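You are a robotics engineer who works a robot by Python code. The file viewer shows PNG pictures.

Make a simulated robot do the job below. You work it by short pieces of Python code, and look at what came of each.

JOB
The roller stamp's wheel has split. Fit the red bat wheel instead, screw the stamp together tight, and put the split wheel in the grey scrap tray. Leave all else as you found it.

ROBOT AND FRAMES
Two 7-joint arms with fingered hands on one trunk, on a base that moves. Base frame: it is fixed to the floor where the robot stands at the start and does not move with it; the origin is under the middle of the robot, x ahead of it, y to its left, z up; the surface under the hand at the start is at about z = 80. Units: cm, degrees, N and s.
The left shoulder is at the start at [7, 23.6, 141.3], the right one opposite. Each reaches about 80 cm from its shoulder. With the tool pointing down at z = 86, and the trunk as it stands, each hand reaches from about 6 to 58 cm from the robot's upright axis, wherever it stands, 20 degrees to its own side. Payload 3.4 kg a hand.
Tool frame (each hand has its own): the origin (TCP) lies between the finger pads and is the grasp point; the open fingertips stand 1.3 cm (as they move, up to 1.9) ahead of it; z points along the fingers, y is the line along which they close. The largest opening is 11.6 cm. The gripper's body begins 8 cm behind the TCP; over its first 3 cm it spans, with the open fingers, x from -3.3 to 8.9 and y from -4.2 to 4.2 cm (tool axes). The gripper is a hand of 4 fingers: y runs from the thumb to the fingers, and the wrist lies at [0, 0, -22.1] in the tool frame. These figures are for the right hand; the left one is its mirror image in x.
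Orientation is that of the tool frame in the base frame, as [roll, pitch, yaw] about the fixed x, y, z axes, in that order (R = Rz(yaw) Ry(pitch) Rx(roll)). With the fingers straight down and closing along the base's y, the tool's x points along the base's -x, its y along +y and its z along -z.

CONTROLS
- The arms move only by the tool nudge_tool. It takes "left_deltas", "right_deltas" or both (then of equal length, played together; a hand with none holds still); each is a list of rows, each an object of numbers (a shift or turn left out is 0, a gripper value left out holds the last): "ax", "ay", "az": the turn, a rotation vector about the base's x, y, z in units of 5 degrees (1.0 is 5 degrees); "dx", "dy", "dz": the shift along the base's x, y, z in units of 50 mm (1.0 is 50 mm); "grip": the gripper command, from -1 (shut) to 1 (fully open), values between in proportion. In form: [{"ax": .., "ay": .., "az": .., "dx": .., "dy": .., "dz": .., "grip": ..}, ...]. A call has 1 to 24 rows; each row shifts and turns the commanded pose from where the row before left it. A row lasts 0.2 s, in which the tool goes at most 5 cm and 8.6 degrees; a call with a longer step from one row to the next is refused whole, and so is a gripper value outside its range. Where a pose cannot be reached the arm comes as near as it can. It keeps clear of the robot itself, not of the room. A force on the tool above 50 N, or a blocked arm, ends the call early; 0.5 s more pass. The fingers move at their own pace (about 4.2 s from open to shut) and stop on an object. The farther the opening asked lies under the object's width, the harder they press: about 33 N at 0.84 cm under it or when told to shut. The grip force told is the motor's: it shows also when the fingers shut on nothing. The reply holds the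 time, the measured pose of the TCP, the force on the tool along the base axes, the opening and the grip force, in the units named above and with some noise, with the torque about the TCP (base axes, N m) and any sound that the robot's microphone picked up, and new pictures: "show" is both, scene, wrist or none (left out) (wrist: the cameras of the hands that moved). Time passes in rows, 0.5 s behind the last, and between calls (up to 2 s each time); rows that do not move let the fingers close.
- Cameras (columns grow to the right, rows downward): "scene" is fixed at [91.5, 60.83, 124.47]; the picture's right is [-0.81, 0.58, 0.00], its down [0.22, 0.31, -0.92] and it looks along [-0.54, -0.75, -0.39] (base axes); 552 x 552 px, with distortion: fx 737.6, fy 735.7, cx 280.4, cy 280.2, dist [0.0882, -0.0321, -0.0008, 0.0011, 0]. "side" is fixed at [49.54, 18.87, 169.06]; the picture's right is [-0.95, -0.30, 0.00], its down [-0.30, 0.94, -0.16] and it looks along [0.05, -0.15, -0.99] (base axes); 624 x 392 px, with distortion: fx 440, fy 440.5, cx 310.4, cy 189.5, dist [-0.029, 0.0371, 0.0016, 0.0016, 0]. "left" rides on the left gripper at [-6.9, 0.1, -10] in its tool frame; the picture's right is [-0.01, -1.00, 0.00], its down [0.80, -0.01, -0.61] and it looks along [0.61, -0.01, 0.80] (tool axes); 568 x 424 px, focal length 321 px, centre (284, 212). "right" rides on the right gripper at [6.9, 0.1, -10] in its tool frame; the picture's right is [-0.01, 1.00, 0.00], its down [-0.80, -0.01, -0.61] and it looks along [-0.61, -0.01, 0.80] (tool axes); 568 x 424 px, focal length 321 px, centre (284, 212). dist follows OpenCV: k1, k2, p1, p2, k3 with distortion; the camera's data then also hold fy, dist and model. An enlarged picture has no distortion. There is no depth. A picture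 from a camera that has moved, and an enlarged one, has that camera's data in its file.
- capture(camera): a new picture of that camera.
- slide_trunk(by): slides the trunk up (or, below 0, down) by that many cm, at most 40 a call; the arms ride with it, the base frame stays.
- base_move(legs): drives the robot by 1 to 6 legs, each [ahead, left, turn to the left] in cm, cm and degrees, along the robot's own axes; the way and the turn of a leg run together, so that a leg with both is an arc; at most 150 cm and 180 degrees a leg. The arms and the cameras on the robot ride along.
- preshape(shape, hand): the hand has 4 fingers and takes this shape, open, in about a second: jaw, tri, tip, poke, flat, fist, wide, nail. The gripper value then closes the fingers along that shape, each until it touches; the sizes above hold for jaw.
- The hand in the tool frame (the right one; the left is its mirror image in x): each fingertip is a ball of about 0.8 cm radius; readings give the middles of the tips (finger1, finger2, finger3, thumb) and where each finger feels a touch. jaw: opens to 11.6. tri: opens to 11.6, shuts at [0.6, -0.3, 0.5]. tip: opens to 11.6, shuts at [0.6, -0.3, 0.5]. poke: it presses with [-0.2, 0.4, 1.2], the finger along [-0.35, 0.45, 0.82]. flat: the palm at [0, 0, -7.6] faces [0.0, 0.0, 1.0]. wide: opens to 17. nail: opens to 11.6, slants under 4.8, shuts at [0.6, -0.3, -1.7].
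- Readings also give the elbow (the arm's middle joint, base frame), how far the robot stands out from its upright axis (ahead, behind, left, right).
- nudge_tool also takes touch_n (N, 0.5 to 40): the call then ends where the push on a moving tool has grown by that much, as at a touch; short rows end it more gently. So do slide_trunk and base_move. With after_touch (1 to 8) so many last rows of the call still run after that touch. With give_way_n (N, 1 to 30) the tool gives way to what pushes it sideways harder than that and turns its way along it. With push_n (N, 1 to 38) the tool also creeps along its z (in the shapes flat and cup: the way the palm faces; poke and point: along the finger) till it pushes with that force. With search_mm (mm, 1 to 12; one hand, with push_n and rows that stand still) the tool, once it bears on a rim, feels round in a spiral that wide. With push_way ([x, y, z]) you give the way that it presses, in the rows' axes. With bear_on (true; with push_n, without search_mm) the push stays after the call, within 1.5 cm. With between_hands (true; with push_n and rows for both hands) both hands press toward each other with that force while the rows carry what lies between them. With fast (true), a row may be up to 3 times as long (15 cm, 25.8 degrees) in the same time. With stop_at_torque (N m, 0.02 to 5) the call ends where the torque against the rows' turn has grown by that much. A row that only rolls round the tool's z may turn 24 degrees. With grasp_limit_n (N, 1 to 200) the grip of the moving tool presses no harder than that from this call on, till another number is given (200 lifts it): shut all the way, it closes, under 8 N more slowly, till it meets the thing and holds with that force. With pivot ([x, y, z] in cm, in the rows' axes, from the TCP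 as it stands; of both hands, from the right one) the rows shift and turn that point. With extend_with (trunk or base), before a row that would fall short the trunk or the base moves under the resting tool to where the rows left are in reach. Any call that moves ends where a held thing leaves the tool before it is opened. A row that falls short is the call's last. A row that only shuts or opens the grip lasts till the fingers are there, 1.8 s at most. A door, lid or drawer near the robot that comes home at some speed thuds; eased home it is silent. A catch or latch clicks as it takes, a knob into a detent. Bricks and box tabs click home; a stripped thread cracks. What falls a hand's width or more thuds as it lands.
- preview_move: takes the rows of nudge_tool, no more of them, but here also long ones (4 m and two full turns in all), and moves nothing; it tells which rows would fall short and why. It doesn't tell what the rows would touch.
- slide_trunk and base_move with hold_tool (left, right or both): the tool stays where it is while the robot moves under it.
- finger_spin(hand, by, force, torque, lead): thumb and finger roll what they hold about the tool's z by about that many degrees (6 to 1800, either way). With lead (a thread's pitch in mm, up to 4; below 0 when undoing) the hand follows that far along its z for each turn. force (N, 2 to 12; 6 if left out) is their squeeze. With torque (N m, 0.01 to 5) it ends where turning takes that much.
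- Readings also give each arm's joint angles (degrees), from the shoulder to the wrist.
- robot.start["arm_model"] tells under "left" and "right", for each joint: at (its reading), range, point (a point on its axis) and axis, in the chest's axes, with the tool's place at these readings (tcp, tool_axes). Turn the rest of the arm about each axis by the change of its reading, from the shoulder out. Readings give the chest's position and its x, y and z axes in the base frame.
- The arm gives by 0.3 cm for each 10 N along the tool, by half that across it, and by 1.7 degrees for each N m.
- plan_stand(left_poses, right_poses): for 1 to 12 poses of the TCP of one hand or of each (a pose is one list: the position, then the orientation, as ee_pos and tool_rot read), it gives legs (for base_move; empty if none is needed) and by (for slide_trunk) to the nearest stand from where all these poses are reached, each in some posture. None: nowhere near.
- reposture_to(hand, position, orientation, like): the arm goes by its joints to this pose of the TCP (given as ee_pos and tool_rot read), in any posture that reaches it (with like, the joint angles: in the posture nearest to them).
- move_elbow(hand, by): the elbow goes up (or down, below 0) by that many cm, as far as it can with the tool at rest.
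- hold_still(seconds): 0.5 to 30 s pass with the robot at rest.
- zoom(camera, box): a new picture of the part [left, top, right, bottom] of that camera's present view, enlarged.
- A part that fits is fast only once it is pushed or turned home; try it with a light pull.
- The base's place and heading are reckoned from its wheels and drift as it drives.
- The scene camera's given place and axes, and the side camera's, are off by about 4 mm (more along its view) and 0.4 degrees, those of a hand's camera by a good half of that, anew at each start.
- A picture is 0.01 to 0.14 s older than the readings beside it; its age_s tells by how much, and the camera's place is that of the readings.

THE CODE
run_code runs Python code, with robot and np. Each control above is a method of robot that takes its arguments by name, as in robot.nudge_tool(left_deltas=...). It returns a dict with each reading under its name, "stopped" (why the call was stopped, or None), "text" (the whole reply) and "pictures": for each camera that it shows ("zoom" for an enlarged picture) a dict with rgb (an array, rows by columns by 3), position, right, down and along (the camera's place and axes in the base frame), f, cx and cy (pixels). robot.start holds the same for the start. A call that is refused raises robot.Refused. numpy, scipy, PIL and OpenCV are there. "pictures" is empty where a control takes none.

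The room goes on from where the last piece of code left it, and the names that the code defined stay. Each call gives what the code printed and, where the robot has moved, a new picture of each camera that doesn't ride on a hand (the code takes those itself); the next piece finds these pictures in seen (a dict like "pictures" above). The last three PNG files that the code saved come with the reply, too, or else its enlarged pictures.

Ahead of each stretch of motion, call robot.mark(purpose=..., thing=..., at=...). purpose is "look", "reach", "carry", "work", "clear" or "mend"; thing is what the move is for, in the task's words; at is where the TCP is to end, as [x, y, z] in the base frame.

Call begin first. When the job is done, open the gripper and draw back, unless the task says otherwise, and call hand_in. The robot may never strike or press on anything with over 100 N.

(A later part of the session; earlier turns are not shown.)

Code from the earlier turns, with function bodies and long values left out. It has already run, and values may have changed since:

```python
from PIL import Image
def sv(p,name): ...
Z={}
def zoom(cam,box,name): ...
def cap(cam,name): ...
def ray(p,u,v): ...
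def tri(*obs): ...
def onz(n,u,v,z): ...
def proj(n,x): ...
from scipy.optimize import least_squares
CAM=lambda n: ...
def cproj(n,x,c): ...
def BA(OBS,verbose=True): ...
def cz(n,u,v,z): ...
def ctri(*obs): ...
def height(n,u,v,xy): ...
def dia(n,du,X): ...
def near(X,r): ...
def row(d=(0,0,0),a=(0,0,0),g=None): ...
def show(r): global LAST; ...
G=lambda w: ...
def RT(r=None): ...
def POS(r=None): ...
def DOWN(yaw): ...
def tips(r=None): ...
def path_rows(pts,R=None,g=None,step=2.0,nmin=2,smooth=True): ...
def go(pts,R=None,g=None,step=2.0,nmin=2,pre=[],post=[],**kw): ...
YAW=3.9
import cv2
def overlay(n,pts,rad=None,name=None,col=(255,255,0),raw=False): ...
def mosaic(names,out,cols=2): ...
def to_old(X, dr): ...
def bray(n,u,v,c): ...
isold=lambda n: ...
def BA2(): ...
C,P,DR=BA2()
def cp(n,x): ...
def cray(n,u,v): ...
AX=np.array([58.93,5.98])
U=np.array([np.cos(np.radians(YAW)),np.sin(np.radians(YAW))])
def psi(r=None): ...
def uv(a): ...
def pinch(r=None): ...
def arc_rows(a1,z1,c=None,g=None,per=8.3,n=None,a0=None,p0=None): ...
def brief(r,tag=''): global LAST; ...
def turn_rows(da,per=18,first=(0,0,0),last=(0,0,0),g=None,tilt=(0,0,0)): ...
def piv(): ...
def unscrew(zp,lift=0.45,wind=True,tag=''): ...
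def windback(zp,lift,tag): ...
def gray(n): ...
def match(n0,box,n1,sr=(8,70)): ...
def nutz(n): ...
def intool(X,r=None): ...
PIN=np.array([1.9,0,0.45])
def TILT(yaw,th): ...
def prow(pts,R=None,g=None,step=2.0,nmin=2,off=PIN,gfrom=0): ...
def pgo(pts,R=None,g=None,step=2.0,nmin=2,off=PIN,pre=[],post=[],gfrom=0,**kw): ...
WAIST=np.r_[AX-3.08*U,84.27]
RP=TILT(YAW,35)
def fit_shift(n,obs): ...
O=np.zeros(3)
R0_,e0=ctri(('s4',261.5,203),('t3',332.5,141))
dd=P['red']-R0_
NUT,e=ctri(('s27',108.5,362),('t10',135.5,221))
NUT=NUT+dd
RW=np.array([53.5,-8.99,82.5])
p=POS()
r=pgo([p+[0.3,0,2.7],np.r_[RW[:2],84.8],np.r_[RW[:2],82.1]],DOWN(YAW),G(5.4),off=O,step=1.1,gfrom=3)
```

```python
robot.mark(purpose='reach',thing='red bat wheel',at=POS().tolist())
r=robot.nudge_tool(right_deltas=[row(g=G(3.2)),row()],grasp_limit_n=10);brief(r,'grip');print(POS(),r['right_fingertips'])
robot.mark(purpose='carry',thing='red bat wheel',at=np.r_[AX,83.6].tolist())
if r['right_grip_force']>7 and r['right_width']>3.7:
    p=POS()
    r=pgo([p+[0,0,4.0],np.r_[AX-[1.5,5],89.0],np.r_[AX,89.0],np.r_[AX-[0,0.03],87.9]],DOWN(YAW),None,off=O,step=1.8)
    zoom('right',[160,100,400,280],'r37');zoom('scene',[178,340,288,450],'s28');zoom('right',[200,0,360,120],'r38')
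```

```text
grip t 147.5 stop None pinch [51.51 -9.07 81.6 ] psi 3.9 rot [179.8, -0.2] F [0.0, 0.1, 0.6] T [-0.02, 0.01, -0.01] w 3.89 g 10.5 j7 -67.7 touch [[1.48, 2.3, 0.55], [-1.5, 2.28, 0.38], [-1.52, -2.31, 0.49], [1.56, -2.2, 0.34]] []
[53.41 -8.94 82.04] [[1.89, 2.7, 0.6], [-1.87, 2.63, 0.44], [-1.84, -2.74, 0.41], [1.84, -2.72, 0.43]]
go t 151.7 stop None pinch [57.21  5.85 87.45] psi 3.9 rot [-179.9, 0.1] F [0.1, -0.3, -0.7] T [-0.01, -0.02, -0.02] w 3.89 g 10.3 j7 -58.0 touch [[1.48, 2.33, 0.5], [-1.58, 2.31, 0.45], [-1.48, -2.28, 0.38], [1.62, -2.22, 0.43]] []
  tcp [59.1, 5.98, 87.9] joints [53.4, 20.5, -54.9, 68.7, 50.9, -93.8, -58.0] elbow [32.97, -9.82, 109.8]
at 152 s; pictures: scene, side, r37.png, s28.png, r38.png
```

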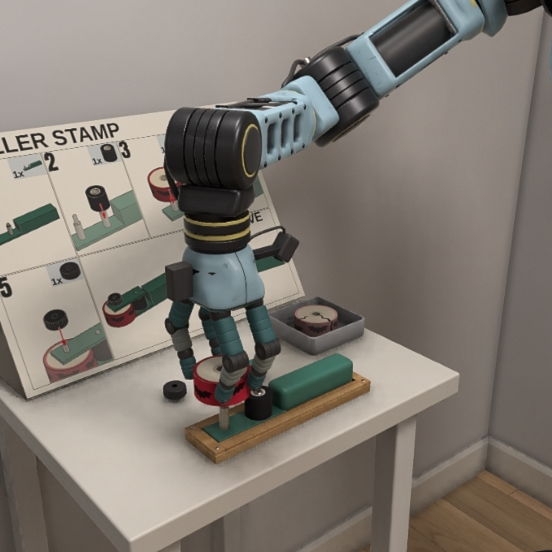

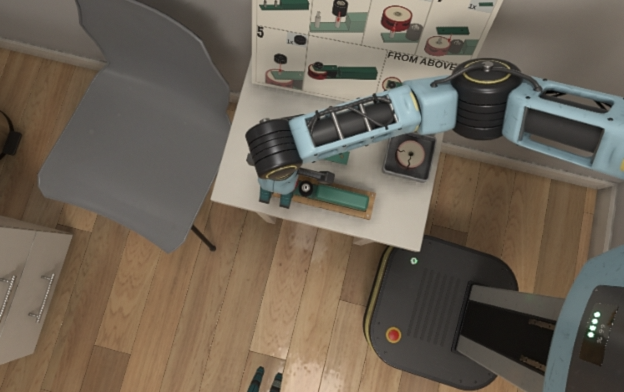

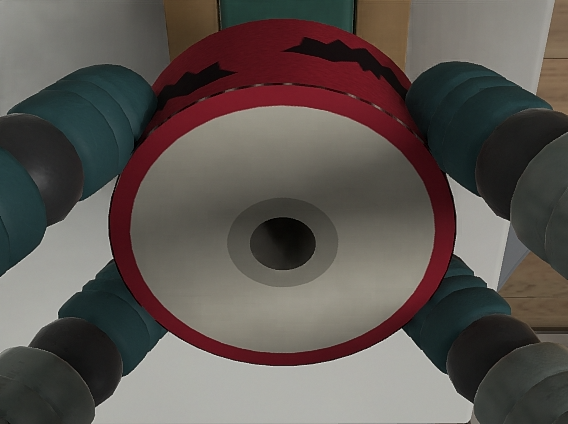

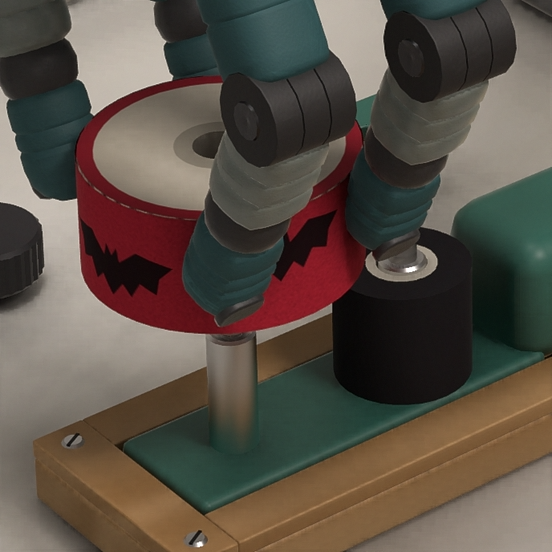

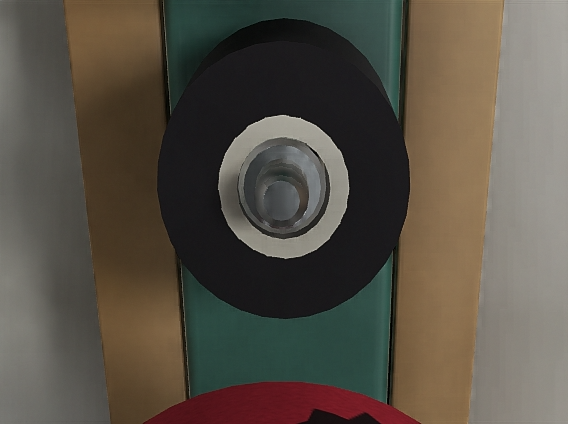

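```python
print('pin2 seen at',cz('r38',283,201,P['pin2'][2]),'true',P['pin2'].round(2))
zt=POS()[2]+0.44
print('bore seen at',cz('r37',283,243.5,zt), 'old',cz('r31',282.5,242,84.04),'stud in r31',cz('r31',280,297,85.41),'axle',cz('r31',281.5,240,84.07))
def circ(c,r,z,n=90): 
    t=np.linspace(0,2*np.pi,n);return np.stack([c[0]+r*np.cos(t),c[1]+r*np.sin(t),z+0*t],1)
def draw(n,curves,name,col=(0,255,255),sc=2):
    im=cv2.resize(Z[n]['rgb'],None,fx=sc,fy=sc,interpolation=cv2.INTER_CUBIC)
    for c in curves:
        q=(cp(n,c)+0.5)*sc-0.5;cv2.polylines(im,[np.round(q*16).astype(np.int32)],False,col,1,cv2.LINE_AA,4)
    Image.fromarray(im).save(name)
draw('s28',[circ(AX,2.8,zt),circ(AX,2.8,zt-2.5),circ(AX,.53,zt),circ(AX,.5,81.5),circ(AX,.5,83.9)],'o.png')
```

```text
pin2 seen at [54.5   5.69 84.78] true [54.6   5.69 84.78]
bore seen at [58.83  5.95 88.34] old [58.85  5.99 84.04] stud in r31 [58.88  5.97 85.41] axle [58.79  5.97 84.07]
at 152 s; pictures: o.png
```

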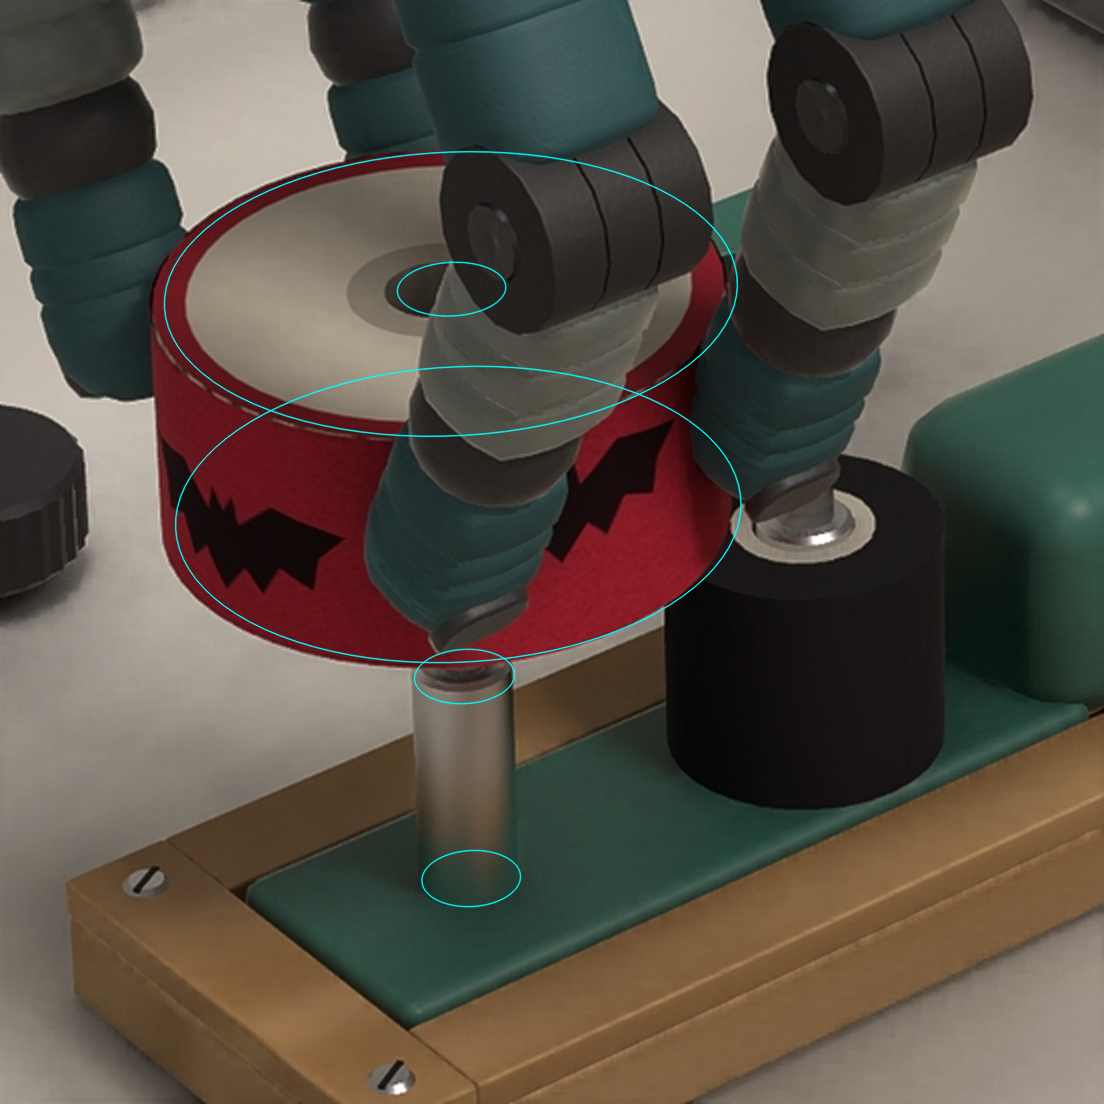

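```python
r=robot.nudge_tool(right_deltas=[row((-0.07,0.02,-0.15)),row((-0.04,0.01,-0.2))]+[row((0,0,-0.28))]*4,touch_n=3);brief(r,'down');print(POS())
zoom('scene',[178,340,288,450],'s29');zoom('right',[200,0,360,120],'r39');zoom('right',[160,100,400,280],'r40')
zt=POS()[2]+0.44
print('pin2 seen vs',cp('r39',P['pin2']))
draw('s29',[circ(AX,2.8,zt),circ(AX,2.8,zt-2.5),circ(AX,.53,zt),circ(AX,.5,81.5)],'o.png')
```

```text
down t 153.3 stop None pinch [56.98  5.7  86.02] psi 3.9 rot [-179.8, 0.1] F [0.3, -0.2, -0.4] T [0.01, 0.02, 0.02] w 3.91 g 10.5 j7 -58.4 touch [[1.44, 2.35, 0.43], [-1.57, 2.32, 0.38], [-1.57, -2.25, 0.38], [1.48, -2.25, 0.44]] []
[58.87  5.83 86.47]
pin2 seen vs [279.95922118 252.23400304]
at 153 s; pictures: scene, side, r39.png, r40.png, o.png
```

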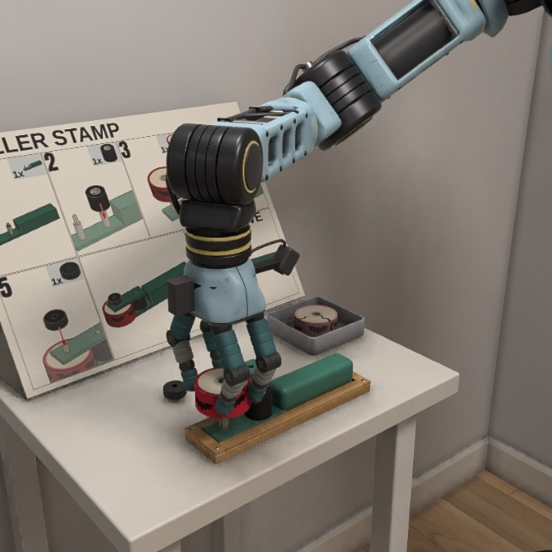

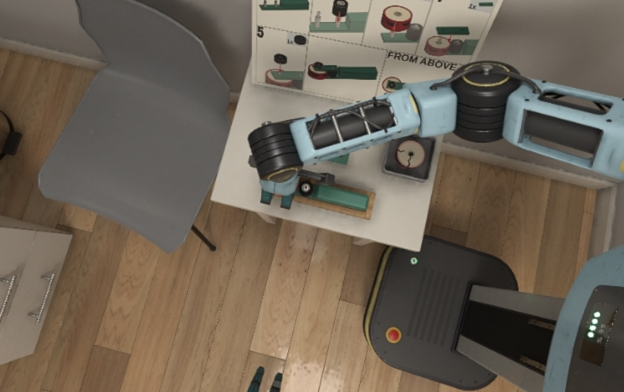

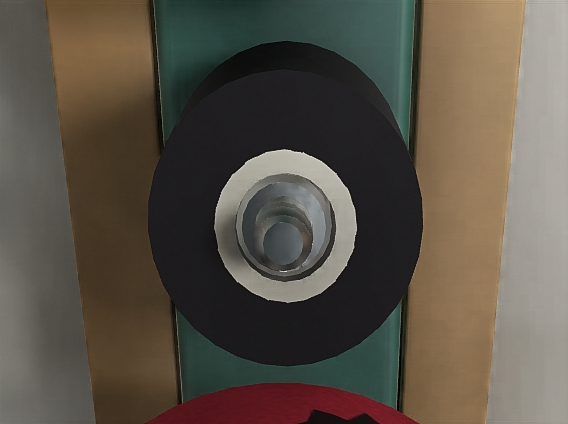

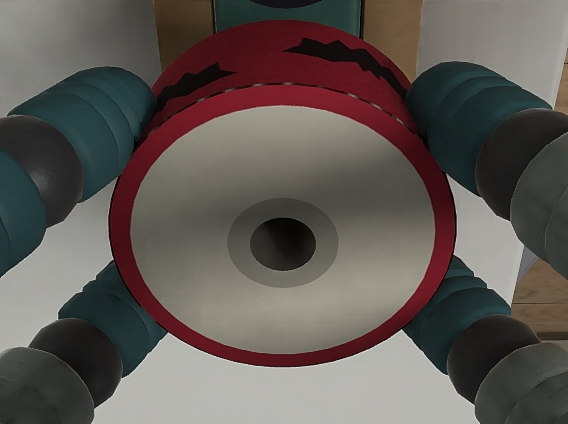

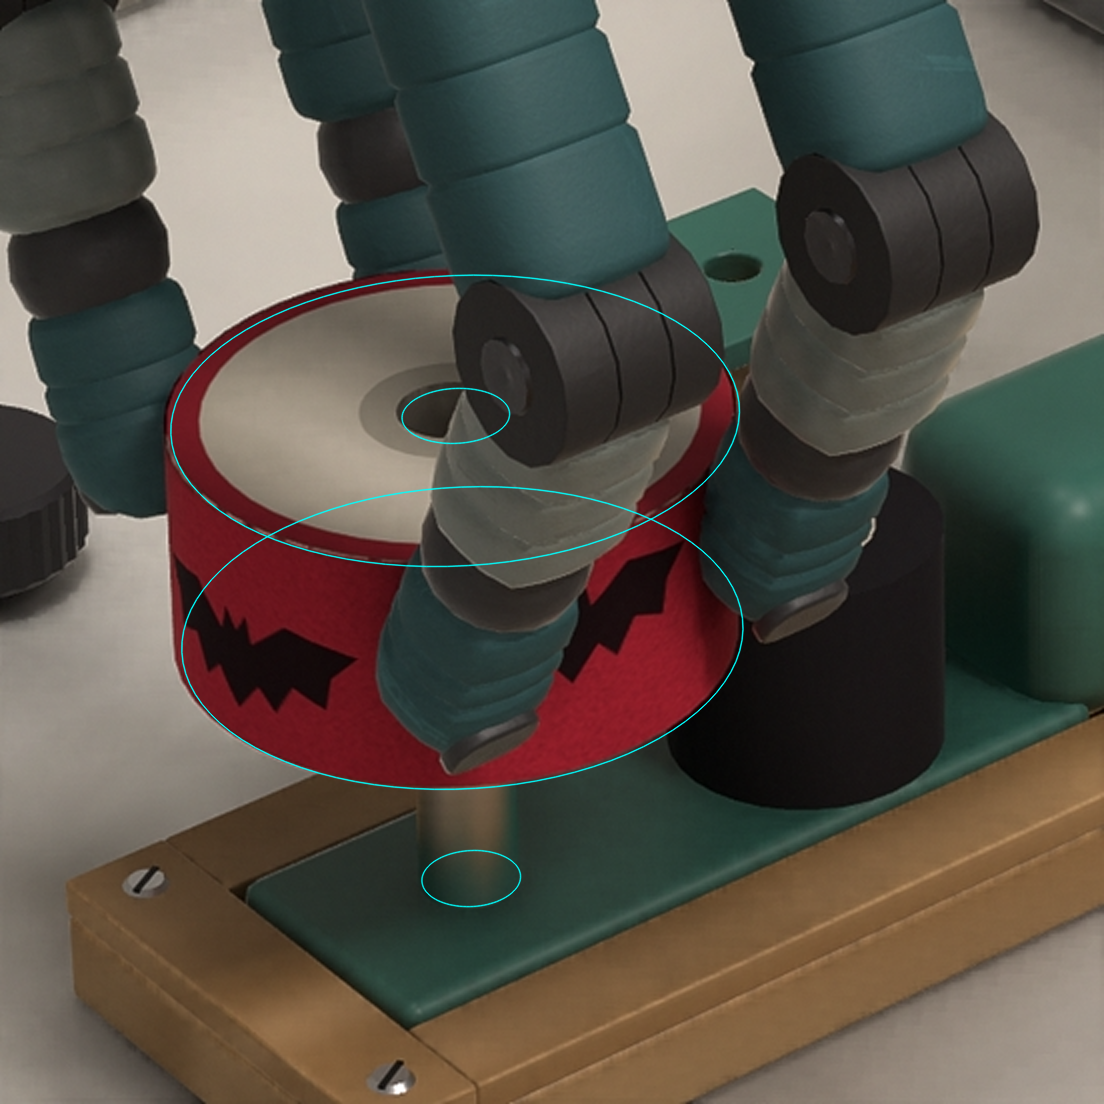

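```python
r=robot.nudge_tool(right_deltas=[row((0,0.07,-0.12))]+[row((0,0,-0.12))]*4+[row((0,0,-0.25))]*8+[row((0,0,-0.12))]*5,touch_n=4);brief(r,'down');print(POS())
zoom('scene',[188,340,308,460],'s30');zoom('right',[160,100,400,280],'r41')
```

```text
down t 157.7 stop stopped in row 18 (right hand): the force on the tool changed by as much as was asked; the commanded pose now lies on the row's line, as far along as the tool got pinch [57.11  5.81 83.  ] psi 3.9 rot [-179.9, 0.1] F [0.0, -0.2, 0.6] T [0.01, 0.02, -0.02] w 3.95 g 9.5 j7 -59.8 touch [[1.47, 2.29, 0.44], [-1.5, 2.31, 0.38], [-1.51, -2.23, 0.37], [1.48, -2.34, 0.43]] []
[59.    5.94 83.45]
at 158 s; pictures: scene, side, s30.png, r41.png
```

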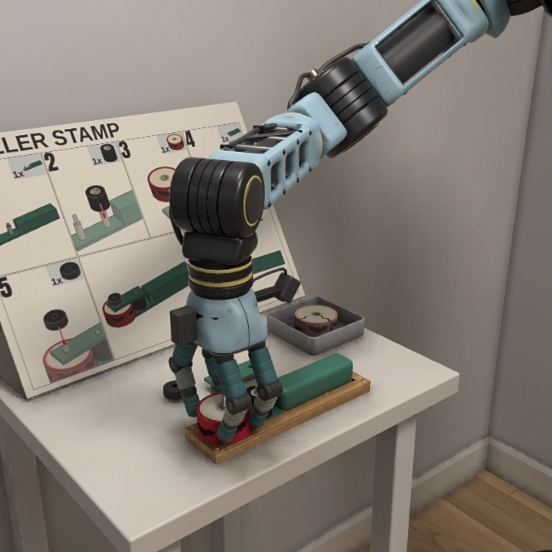

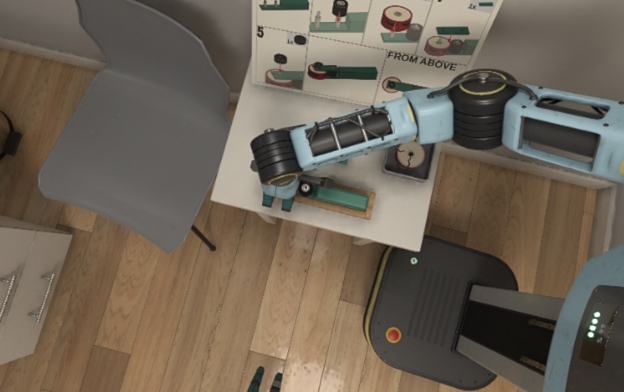

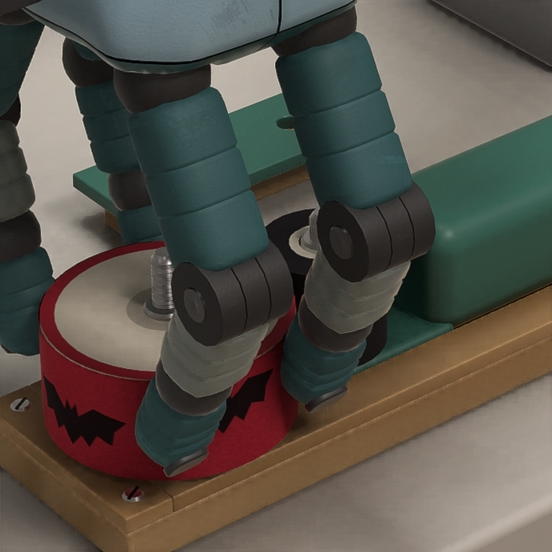

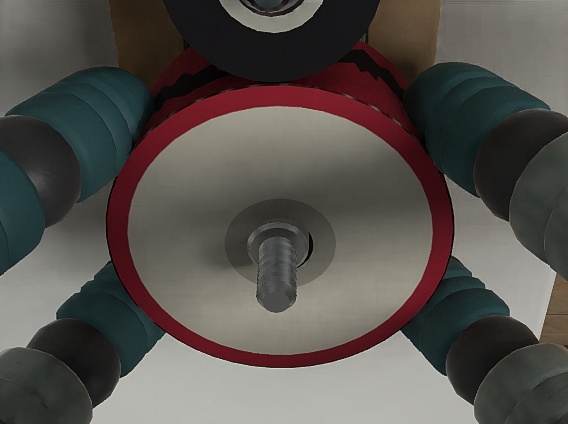

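```python
robot.mark(purpose='clear',thing='red bat wheel',at=(POS()+[0,0,4]).tolist())
r=robot.nudge_tool(right_deltas=[row(g=G(5.6))]);brief(r,'open')
PB=np.array([51.0,-2.97,81.15])
robot.mark(purpose='reach',thing='cover plate of the roller stamp',at=(PB-RP.apply(PIN)).tolist())
p=pinch()
r=pgo([p+[0,0,4.4],PB+[1.0,1.5,5.5],PB+[0,0,2.5],PB],RP,G(4.0),step=1.5,gfrom=5)
zoom('right',[160,60,400,240],'r42');zoom('scene',[190,335,290,435],'s31')
T=POS()+RT().apply([[1.9,2.8,.5],[-1.9,2.8,.5],[-1.9,-2.8,.5],[1.9,-2.8,.5]]);overlay('s31',T,0.78)
print(r['right_fingertips'])
```

```text
open t 158.7 stop None pinch [57.    5.99 82.97] psi 3.9 rot [-179.9, 0.1] F [-0.1, 0.9, 0.7] T [0.0, 0.0, -0.05] w 5.62 g 0.0 j7 -60.0 touch None []
go t 162.6 stop None pinch [51.03 -3.06 81.18] psi 4.0 rot [-179.9, 34.8] F [0.0, 0.0, 0.1] T [-0.01, 0.01, -0.02] w 4.08 g 0.1 j7 -35.7 touch None []
  tcp [52.33, -2.97, 82.63] joints [18.8, 55.3, -51.8, 111.6, 19.9, -55.7, -35.7] elbow [17.87, -24.03, 108.39]
[[1.91, 2.75, 0.4], [-1.86, 2.75, 0.47], [-1.86, -2.74, 0.44], [1.88, -2.74, 0.4]]
at 163 s; pictures: scene, side, r42.png, s31.png, s31_o.png
```

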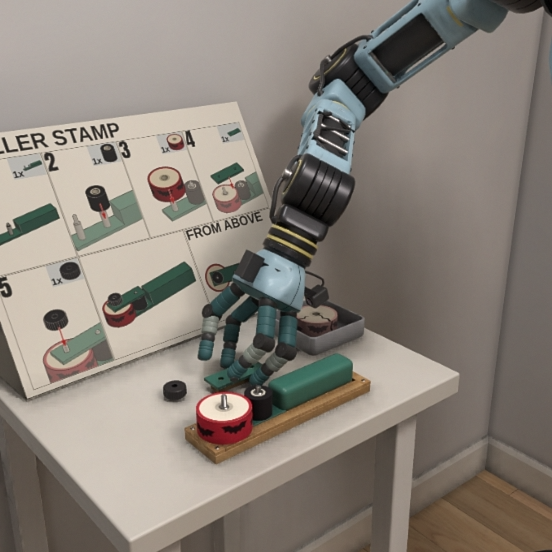

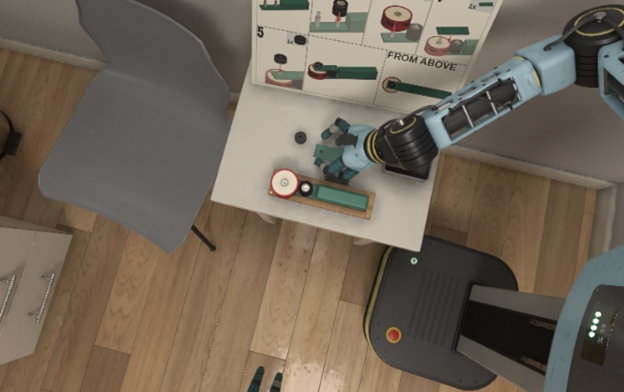

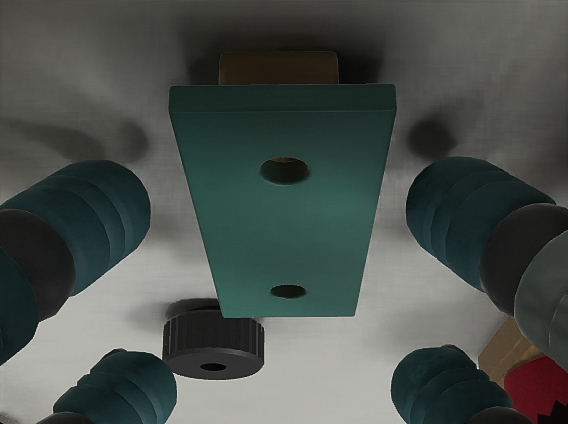

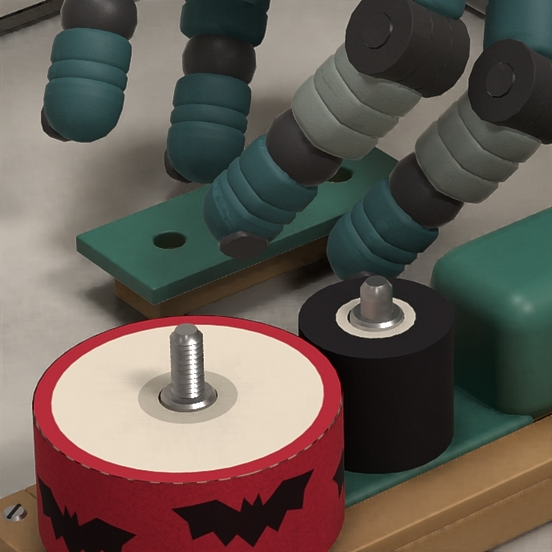

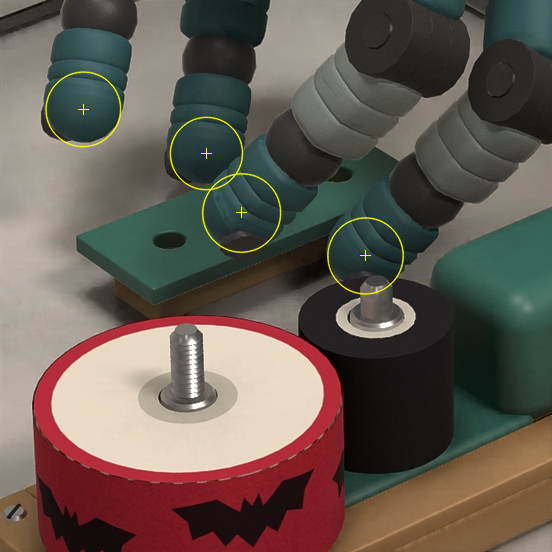

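```python
r=robot.nudge_tool(right_deltas=[row((0,0.08,-0.1),g=G(3.4)),row(g=G(1.5)),row()],grasp_limit_n=8);brief(r,'grip');print(r['right_fingertips'])
zoom('right',[160,60,400,240],'r43')
robot.mark(purpose='carry',thing='cover plate of the roller stamp',at=(WAIST-RP.apply(PIN)).tolist())
if r['right_grip_force']>6 and r['right_width']>2.0:
    p=pinch();W2=np.array([55.87,5.77,86.05])
    r=pgo([p+[0,0,4.0],[53,0.5,86.9],W2+[0,0,0.9],W2],RP,None,step=1.4)
    zoom('right',[160,60,400,240],'r44');zoom('scene',[188,345,298,455],'s32')
```

```text
grip t 163.9 stop None pinch [51.08 -3.09 81.1 ] psi 4.0 rot [-179.9, 34.8] F [-0.1, -0.3, -0.1] T [-0.01, -0.04, 0.0] w 2.49 g 7.6 j7 -35.7 touch [[1.96, 1.38, 0.42], None, None, [1.92, -1.45, 0.37]] []
[[1.93, 1.9, 0.43], [-1.85, 0.76, -0.03], [-1.91, -0.81, -0.03], [1.91, -2.04, 0.44]]
go t 167.1 stop None pinch [55.89  5.83 86.21] psi 4.0 rot [-179.9, 35.3] F [0.5, 0.2, -0.1] T [-0.02, 0.01, 0.0] w 2.42 g 7.8 j7 -37.9 touch [[1.88, 1.31, 0.42], None, None, [1.96, -1.5, 0.35]] []
  tcp [57.18, 5.92, 87.68] joints [31.3, 38.0, -54.5, 106.5, 19.5, -70.9, -37.9] elbow [23.89, -17.71, 105.6]
at 167 s; pictures: scene, side, r43.png, r44.png, s32.png
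```

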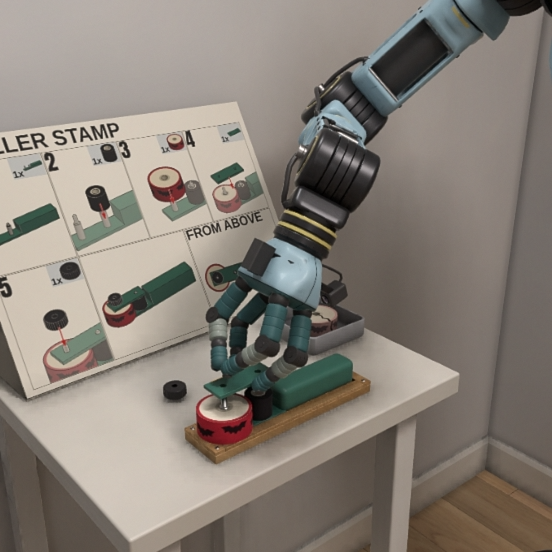

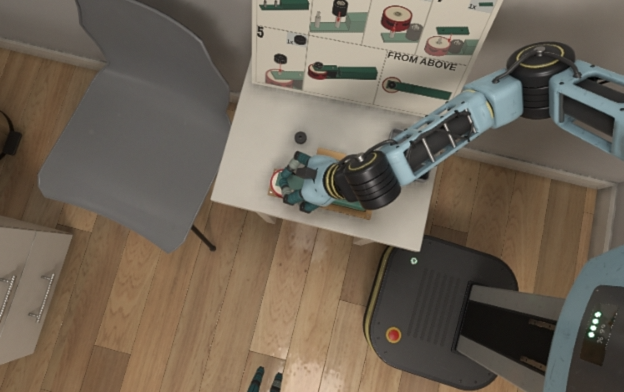

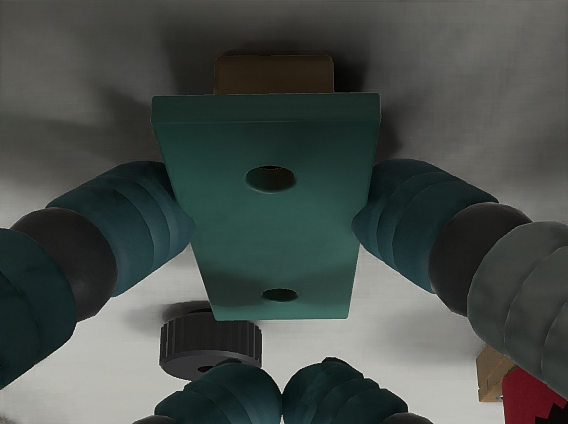

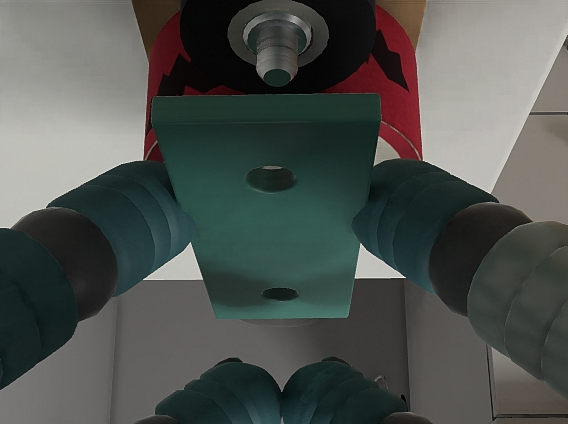

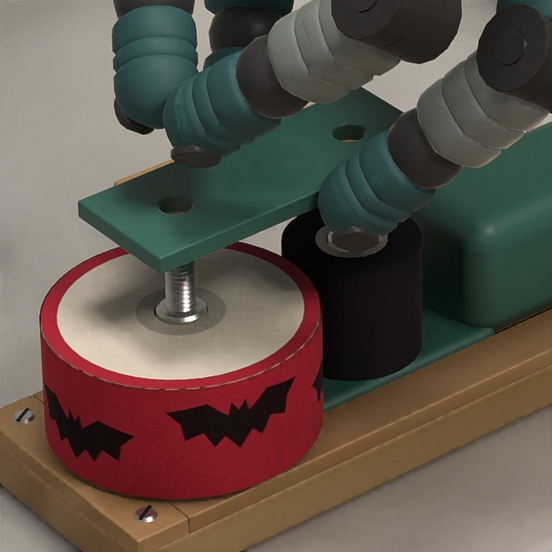

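```python
def holes(sn,rn,hA,hB,rA,rB,ref):
    o,d=cray(rn,*ref[1]);X=np.array(ref[0]);sh=(X-o)-d*((X-o)@d)
    out=[]
    for s_,r_ in ((hA,rA),(hB,rB)):
        o1,d1=cray(sn,*s_);o2,d2=cray(rn,*r_);o2=o2+sh
        M1=np.eye(3)-np.outer(d1,d1);M2=np.eye(3)-np.outer(d2,d2)
        x=np.linalg.solve(M1+M2,M1@o1+M2@o2);out.append(x);print(x.round(2),'miss',np.linalg.norm(M1@(x-o1)).round(2))
    print('cam shift',sh.round(2));return out
print('stud',cz('s31',187,329,85.41),'pin',cz('s31',376,280,84.78),'| at start',cz('s13',197,190,85.41),cz('s1',387,142,84.78))
H=holes('s32','r44',(175.5,205),(348,132.5),(280.5,294),(271,179),(P['pin2'],(277,77)))
print('when lifted off');holes('s18','r26',(178.5,207.5),(352,136),(275,295),(270,177),(P['pin2'],(273.5,88)))
```

```text
stud [58.95  6.03 85.41] pin [54.62  5.74 84.78] | at start [58.94  5.98 85.41] [54.62  5.72 84.78]
[58.96  5.94 86.39] miss 0.0
[54.62  5.61 86.44] miss 0.01
cam shift [ 0.1  -0.09  0.12]
when lifted off
[58.87  5.89 86.28] miss 0.0
[54.53  5.63 86.32] miss 0.0
cam shift [0.11 0.08 0.14]
at 167 s; pictures: none, as the robot has not moved
```

```python
r=robot.nudge_tool(right_deltas=[row((-0.015,0.07,-0.15))]+[row((0,0,-0.18))]*5,touch_n=2);brief(r,'down')
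zoom('right',[160,60,400,240],'r45');zoom('scene',[188,345,298,455],'s33')
```

```text
down t 168.9 stop None pinch [55.89  5.91 85.09] psi 4.0 rot [-179.9, 35.6] F [0.5, 1.3, 0.3] T [-0.03, -0.01, -0.02] w 2.42 g 8.4 j7 -37.5 touch [[1.91, 1.33, 0.32], None, None, [1.85, -1.49, 0.37]] []
at 169 s; pictures: scene, side, r45.png, s33.png
```

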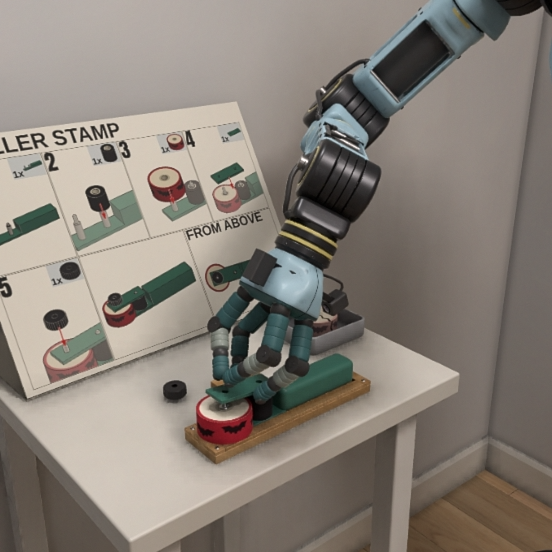

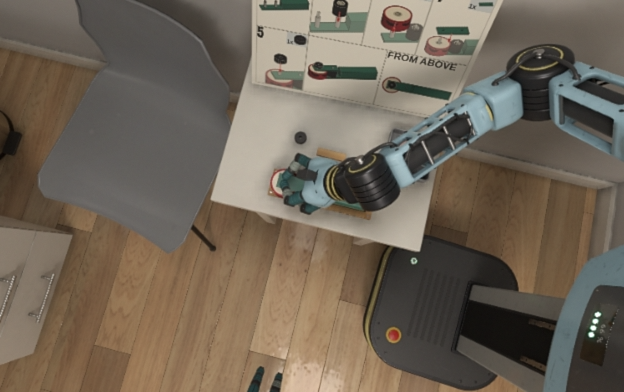

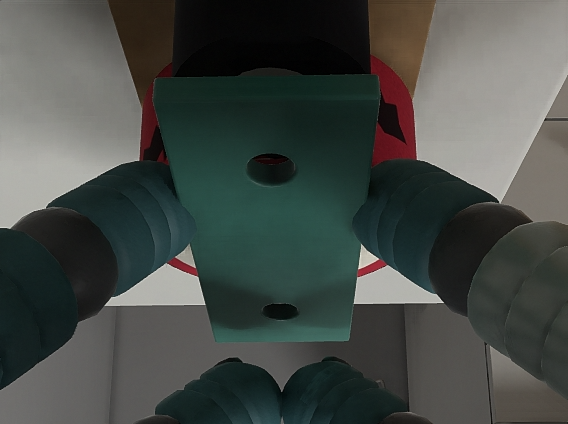

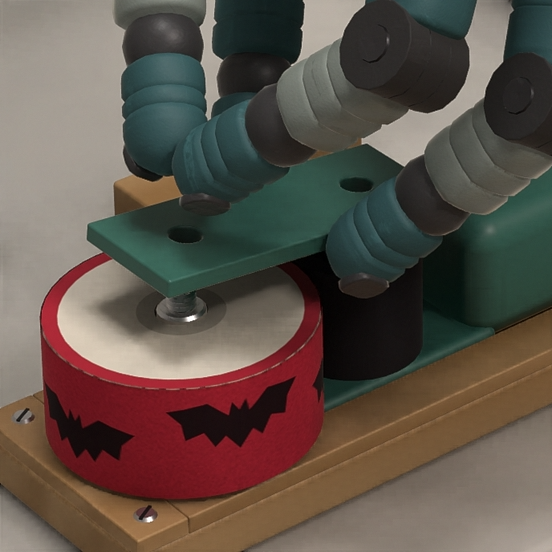

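```python
def holes2(sn,rn,hA,hB,rA,rB,wl,wr):
    def f(s):
        q=cp(rn,np.r_[circ(AX,2.81,84.0,400),circ(AX,2.81,81.5,400)]-[0.1,s[0],0.12]);return [(q[:,0].min()+q[:,0].max())/2-(wl+wr)/2]
    sh=np.array([0.1,least_squares(f,[0.]).x[0],0.12]);out=[]
    for s_,r_ in ((hA,rA),(hB,rB)):
        o1,d1=cray(sn,*s_);o2,d2=cray(rn,*r_);o2=o2+sh
        M1=np.eye(3)-np.outer(d1,d1);M2=np.eye(3)-np.outer(d2,d2)
        x=np.linalg.solve(M1+M2,M1@o1+M2@o2);out.append(x);print(x.round(3),'miss',np.linalg.norm(M1@(x-o1)).round(2))
    d=out[0]-out[1];print('cam shift',sh.round(2),'len',np.linalg.norm(d).round(2),'pitch',np.degrees(np.arcsin(d[2]/np.linalg.norm(d))).round(1),'yaw',np.degrees(np.arctan2(d[1],d[0])).round(1));return out
def rededges(n):
    im=Z[n]['rgb'].astype(int);m=(im[...,0]>1.8*im[...,1])&(im[...,0]>40);m=cv2.morphologyEx(m.astype(np.uint8),cv2.MORPH_OPEN,np.ones((2,2)))
    xs=np.where(m[:, :500].sum(0)>5)[0];return xs.min(),xs.max()
print(rededges('r44'),rededges('r45'))
holes2('s32','r44',(175.5,205),(348,132.5),(280.5,294),(271,179),*rededges('r44'))
H=holes2('s33','r45',(184,235),(356,184.5),(280.5,311.5),(271.5,169.5),*rededges('r45'))
zoom('scene',[203,375,253,425],'s34')
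```

```text
(np.int64(145), np.int64(422)) (np.int64(141), np.int64(416))
[58.954  5.914 86.383] miss 0.01
[54.612  5.591 86.43 ] miss 0.02
cam shift [ 0.1  -0.12  0.12] len 4.35 pitch -0.6 yaw 4.3
[58.964  6.089 85.889] miss 0.12
[54.657  5.774 85.404] miss 0.14
cam shift [ 0.1  -0.03  0.12] len 4.35 pitch 6.4 yaw 4.2
at 169 s; pictures: s34.png
```

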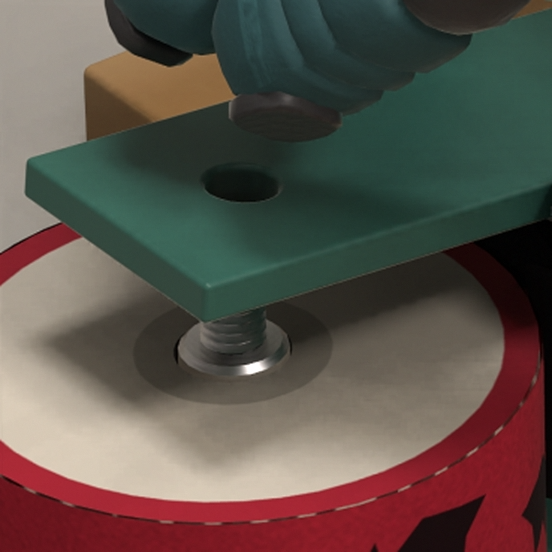

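```python
robot.mark(purpose='work',thing='cover plate of the roller stamp',at=(WAIST-RP.apply(PIN)).tolist())
r=robot.nudge_tool(right_deltas=[row(g=G(1.2))],grasp_limit_n=18);brief(r,'firm');print(r['right_fingertips'])
zoom('right',[160,60,400,240],'r46');zoom('scene',[188,345,298,455],'s35')
def sub(n0,c,n1,half=(24,14),sr=(25,60)):
    x,y=int(round(c[0])),int(round(c[1]));t=gray(n0)[y-half[1]:y+half[1]+1,x-half[0]:x+half[0]+1]
    X0=max(0,x-half[0]-sr[0]);Y0=max(0,y-half[1]-sr[1])
    m=cv2.matchTemplate(gray(n1)[Y0:y+half[1]+sr[1]+1,X0:x+half[0]+sr[0]+1],t,cv2.TM_CCOEFF_NORMED);_,mx,_,(i,j)=cv2.minMaxLoc(m)
    q=lambda a,b,c:0.5*(a-c)/(a-2*b+c)
    di=q(*m[j,i-1:i+2]) if 0<i<m.shape[1]-1 else 0;dj=q(*m[j-1:j+2,i]) if 0<j<m.shape[0]-1 else 0
    return (round(float(X0+i+di+half[0]+c[0]-x),1),round(float(Y0+j+dj+half[1]+c[1]-y),1)),round(mx,2)
def holes3(sn,rn,pts=None):
    if pts is None:
        m=[sub('s33',(184,235),sn,(20,11)),sub('s33',(356,184.5),sn,(20,11)),sub('r45',(280.5,311.5),rn,(22,11),(25,40)),sub('r45',(271.5,169.5),rn,(30,20),(25,40))];print(m);pts=[a for a,b in m]
    wl,wr=rededges(rn)
    def f(s):
        q=cp(rn,np.r_[circ(AX,2.81,84.0,400),circ(AX,2.81,81.5,400)]-[0.05,s[0],0.05]);return [(q[:,0].min()+q[:,0].max())/2-(wl+wr)/2]
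    sh=np.array([0.05,least_squares(f,[0.]).x[0],0.05]);out=[]
    for s_,r_ in ((pts[0],pts[2]),(pts[1],pts[3])):
        o1,d1=cray(sn,*s_);o2,d2=cray(rn,*r_);o2=o2+sh;nn=np.cross(d2,[0,0,1]);x=o1+d1*((o2-o1)@nn)/(d1@nn);out.append(x)
    d=out[0]-out[1];print('A',out[0].round(3),'B',out[1].round(3),'len',np.linalg.norm(d).round(2),'pitch',np.degrees(np.arcsin(d[2]/np.linalg.norm(d))).round(1),'yaw',np.degrees(np.arctan2(d[1],d[0])).round(1),'wheel',wl,wr);return out
holes3('s33','r45');H=holes3('s35','r46')
print('stud base',cz('s34',234.5,340,84.1),'axle',cz('s34',234.5,350,84.0))
```

```text
firm t 169.6 stop None pinch [55.88  5.91 85.08] psi 4.0 rot [-179.9, 35.6] F [0.7, 0.1, 0.4] T [-0.02, 0.01, 0.0] w 2.25 g 18.4 j7 -37.5 touch [[1.86, 1.35, 0.39], None, None, [1.94, -1.37, 0.45]] []
[[1.93, 1.9, 0.43], [-1.84, 0.49, -0.04], [-1.89, -0.59, 0.02], [1.88, -1.87, 0.32]]
[((184.0, 235.0), 1.0), ((356.0, 184.5), 1.0), ((280.5, 311.5), 1.0), ((271.5, 169.5), 1.0)]
A [58.826  5.999 85.683] B [54.468  5.669 85.177] len 4.4 pitch 6.6 yaw 4.3 wheel 141 416
[((185.3, 235.2), 0.97), ((358.7, 185.5), 0.98), ((281.5, 311.7), 0.94), ((276.0, 169.7), 0.97)]
A [58.807  6.018 85.681] B [54.442  5.73  85.174] len 4.4 pitch 6.6 yaw 3.8 wheel 141 416
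stud base [58.95  6.03 84.1 ] axle [58.96  6.04 84.  ]
at 170 s; pictures: scene, side, r46.png, s35.png
```

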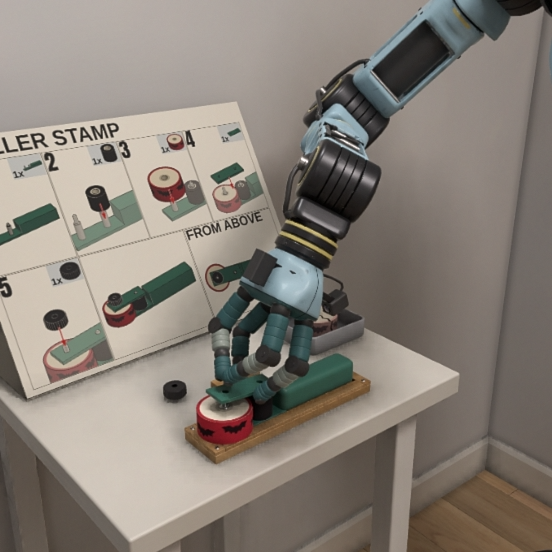

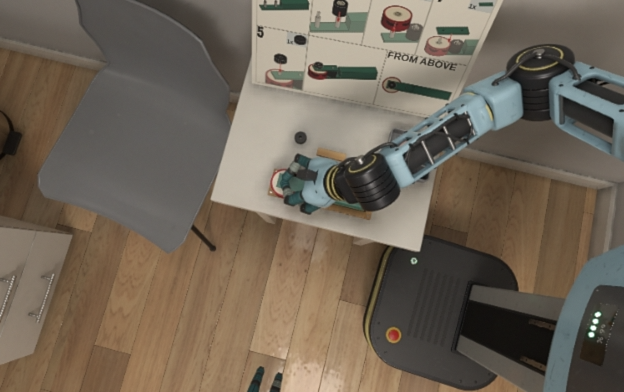

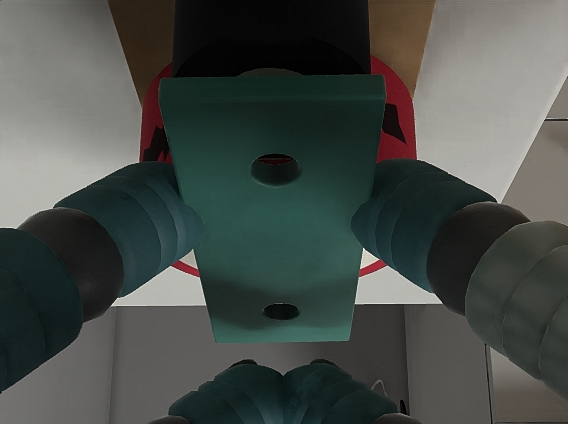

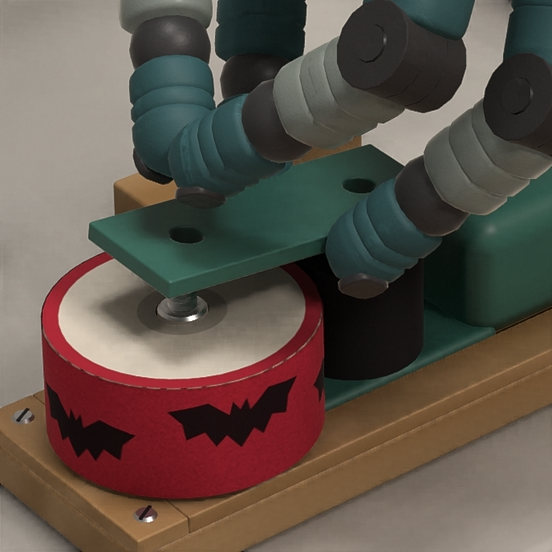

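```python
V=np.array([-U[1],U[0],0])
pv=(np.array([58.85,6.02,85.35])-POS()).tolist()
rows=[row((0.05,-0.01,0),V*1.2),row((0.04,-0.01,0),V*1.7),row((0.02,0,-0.02),V*1.7),row((0.0,0,-0.04),V*1.5),row((0,0,-0.08)),row((0,0,-0.08)),row((0,0,-0.06))]
r=robot.nudge_tool(right_deltas=rows,pivot=pv,touch_n=3);brief(r,'level')
zoom('right',[160,60,400,240],'r47');zoom('scene',[188,345,298,455],'s36')
H=holes3('s36','r47')
```

```text
level t 171.6 stop None pinch [55.86  5.88 85.13] psi 4.1 rot [-179.7, 29.2] F [-0.8, -0.8, 0.5] T [-0.01, 0.03, 0.02] w 2.2 g 18.0 j7 -41.8 touch [[2.01, 1.38, 0.36], None, None, [1.88, -1.42, 0.29]] []
[((182.4, 287.8), 0.64), ((351.7, 176.3), 0.5), ((268.6, 323.6), 0.58), ((276.6, 174.4), 0.86)]
A [58.748  5.74  84.298] B [54.603  5.716 85.441] len 4.3 pitch -15.4 yaw 0.3 wheel 145 417
at 172 s; pictures: scene, side, r47.png, s36.png
```

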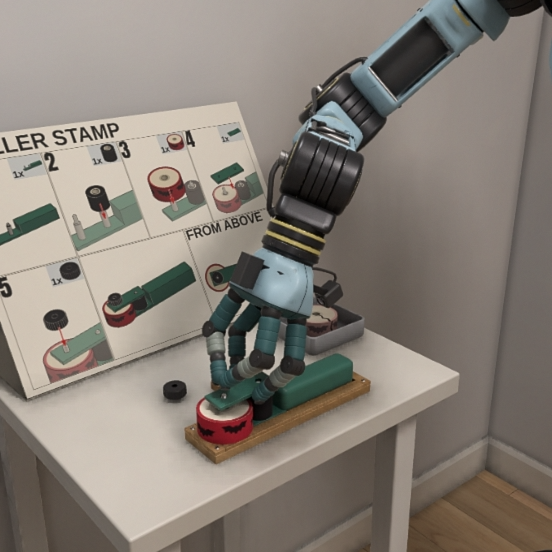

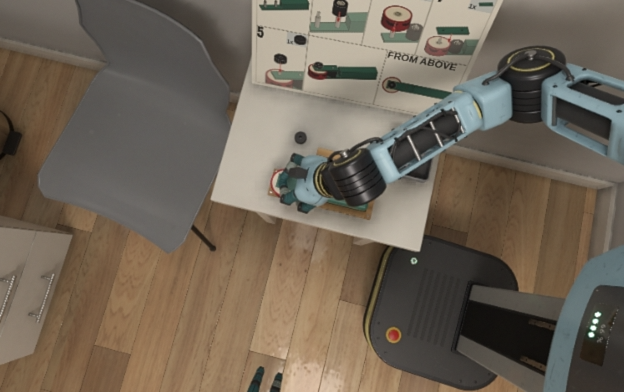

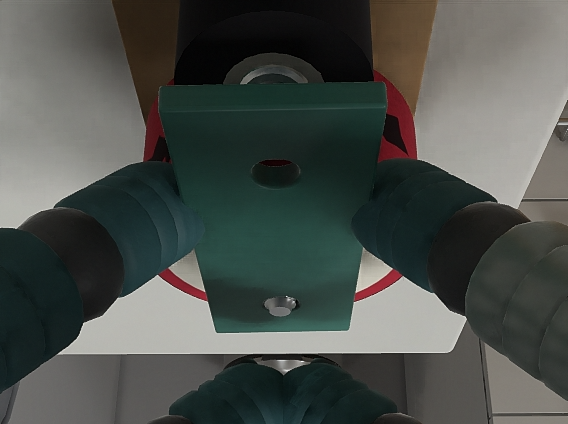

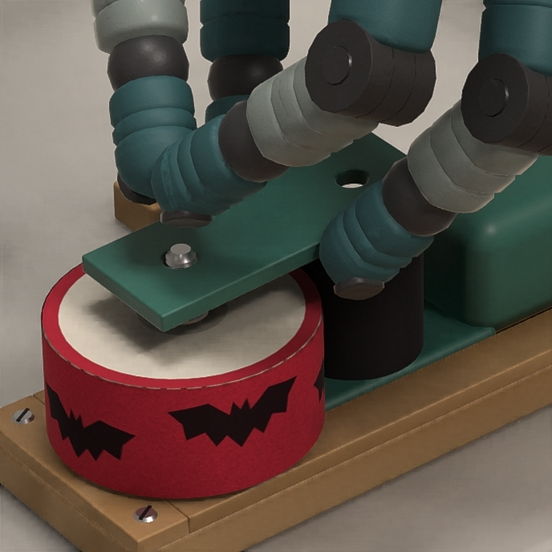

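```python
H=holes3('s36','r47',[(180,259),(352,178),(281,304),(276.3,173.5)])
d=H[0]-H[1];pt=np.degrees(np.arcsin(d[2]/np.linalg.norm(d)))
pv=(H[0]-[0,0,0.17]-POS()).tolist()
if -5<pt<0 and abs(H[1][1]-5.70)<0.08:
    rows=[row((0,0,-0.04),V*pt/3)]*3+[row((0,0,-0.1))]*3
    r=robot.nudge_tool(right_deltas=rows,pivot=pv,touch_n=3);brief(r,'down')
zoom('right',[160,60,400,240],'r48');zoom('scene',[188,345,298,455],'s37')
```

```text
A [58.923  5.978 85.153] B [54.593  5.711 85.395] len 4.34 pitch -3.2 yaw 3.5 wheel 145 417
down t 173.2 stop None pinch [55.91  5.87 84.55] psi 4.1 rot [-179.8, 32.1] F [0.4, -0.4, 1.7] T [0.0, 0.0, 0.02] w 2.2 g 18.2 j7 -39.7 touch [[1.94, 1.38, 0.37], None, None, [1.94, -1.37, 0.35]] []
at 173 s; pictures: scene, side, r48.png, s37.png
```

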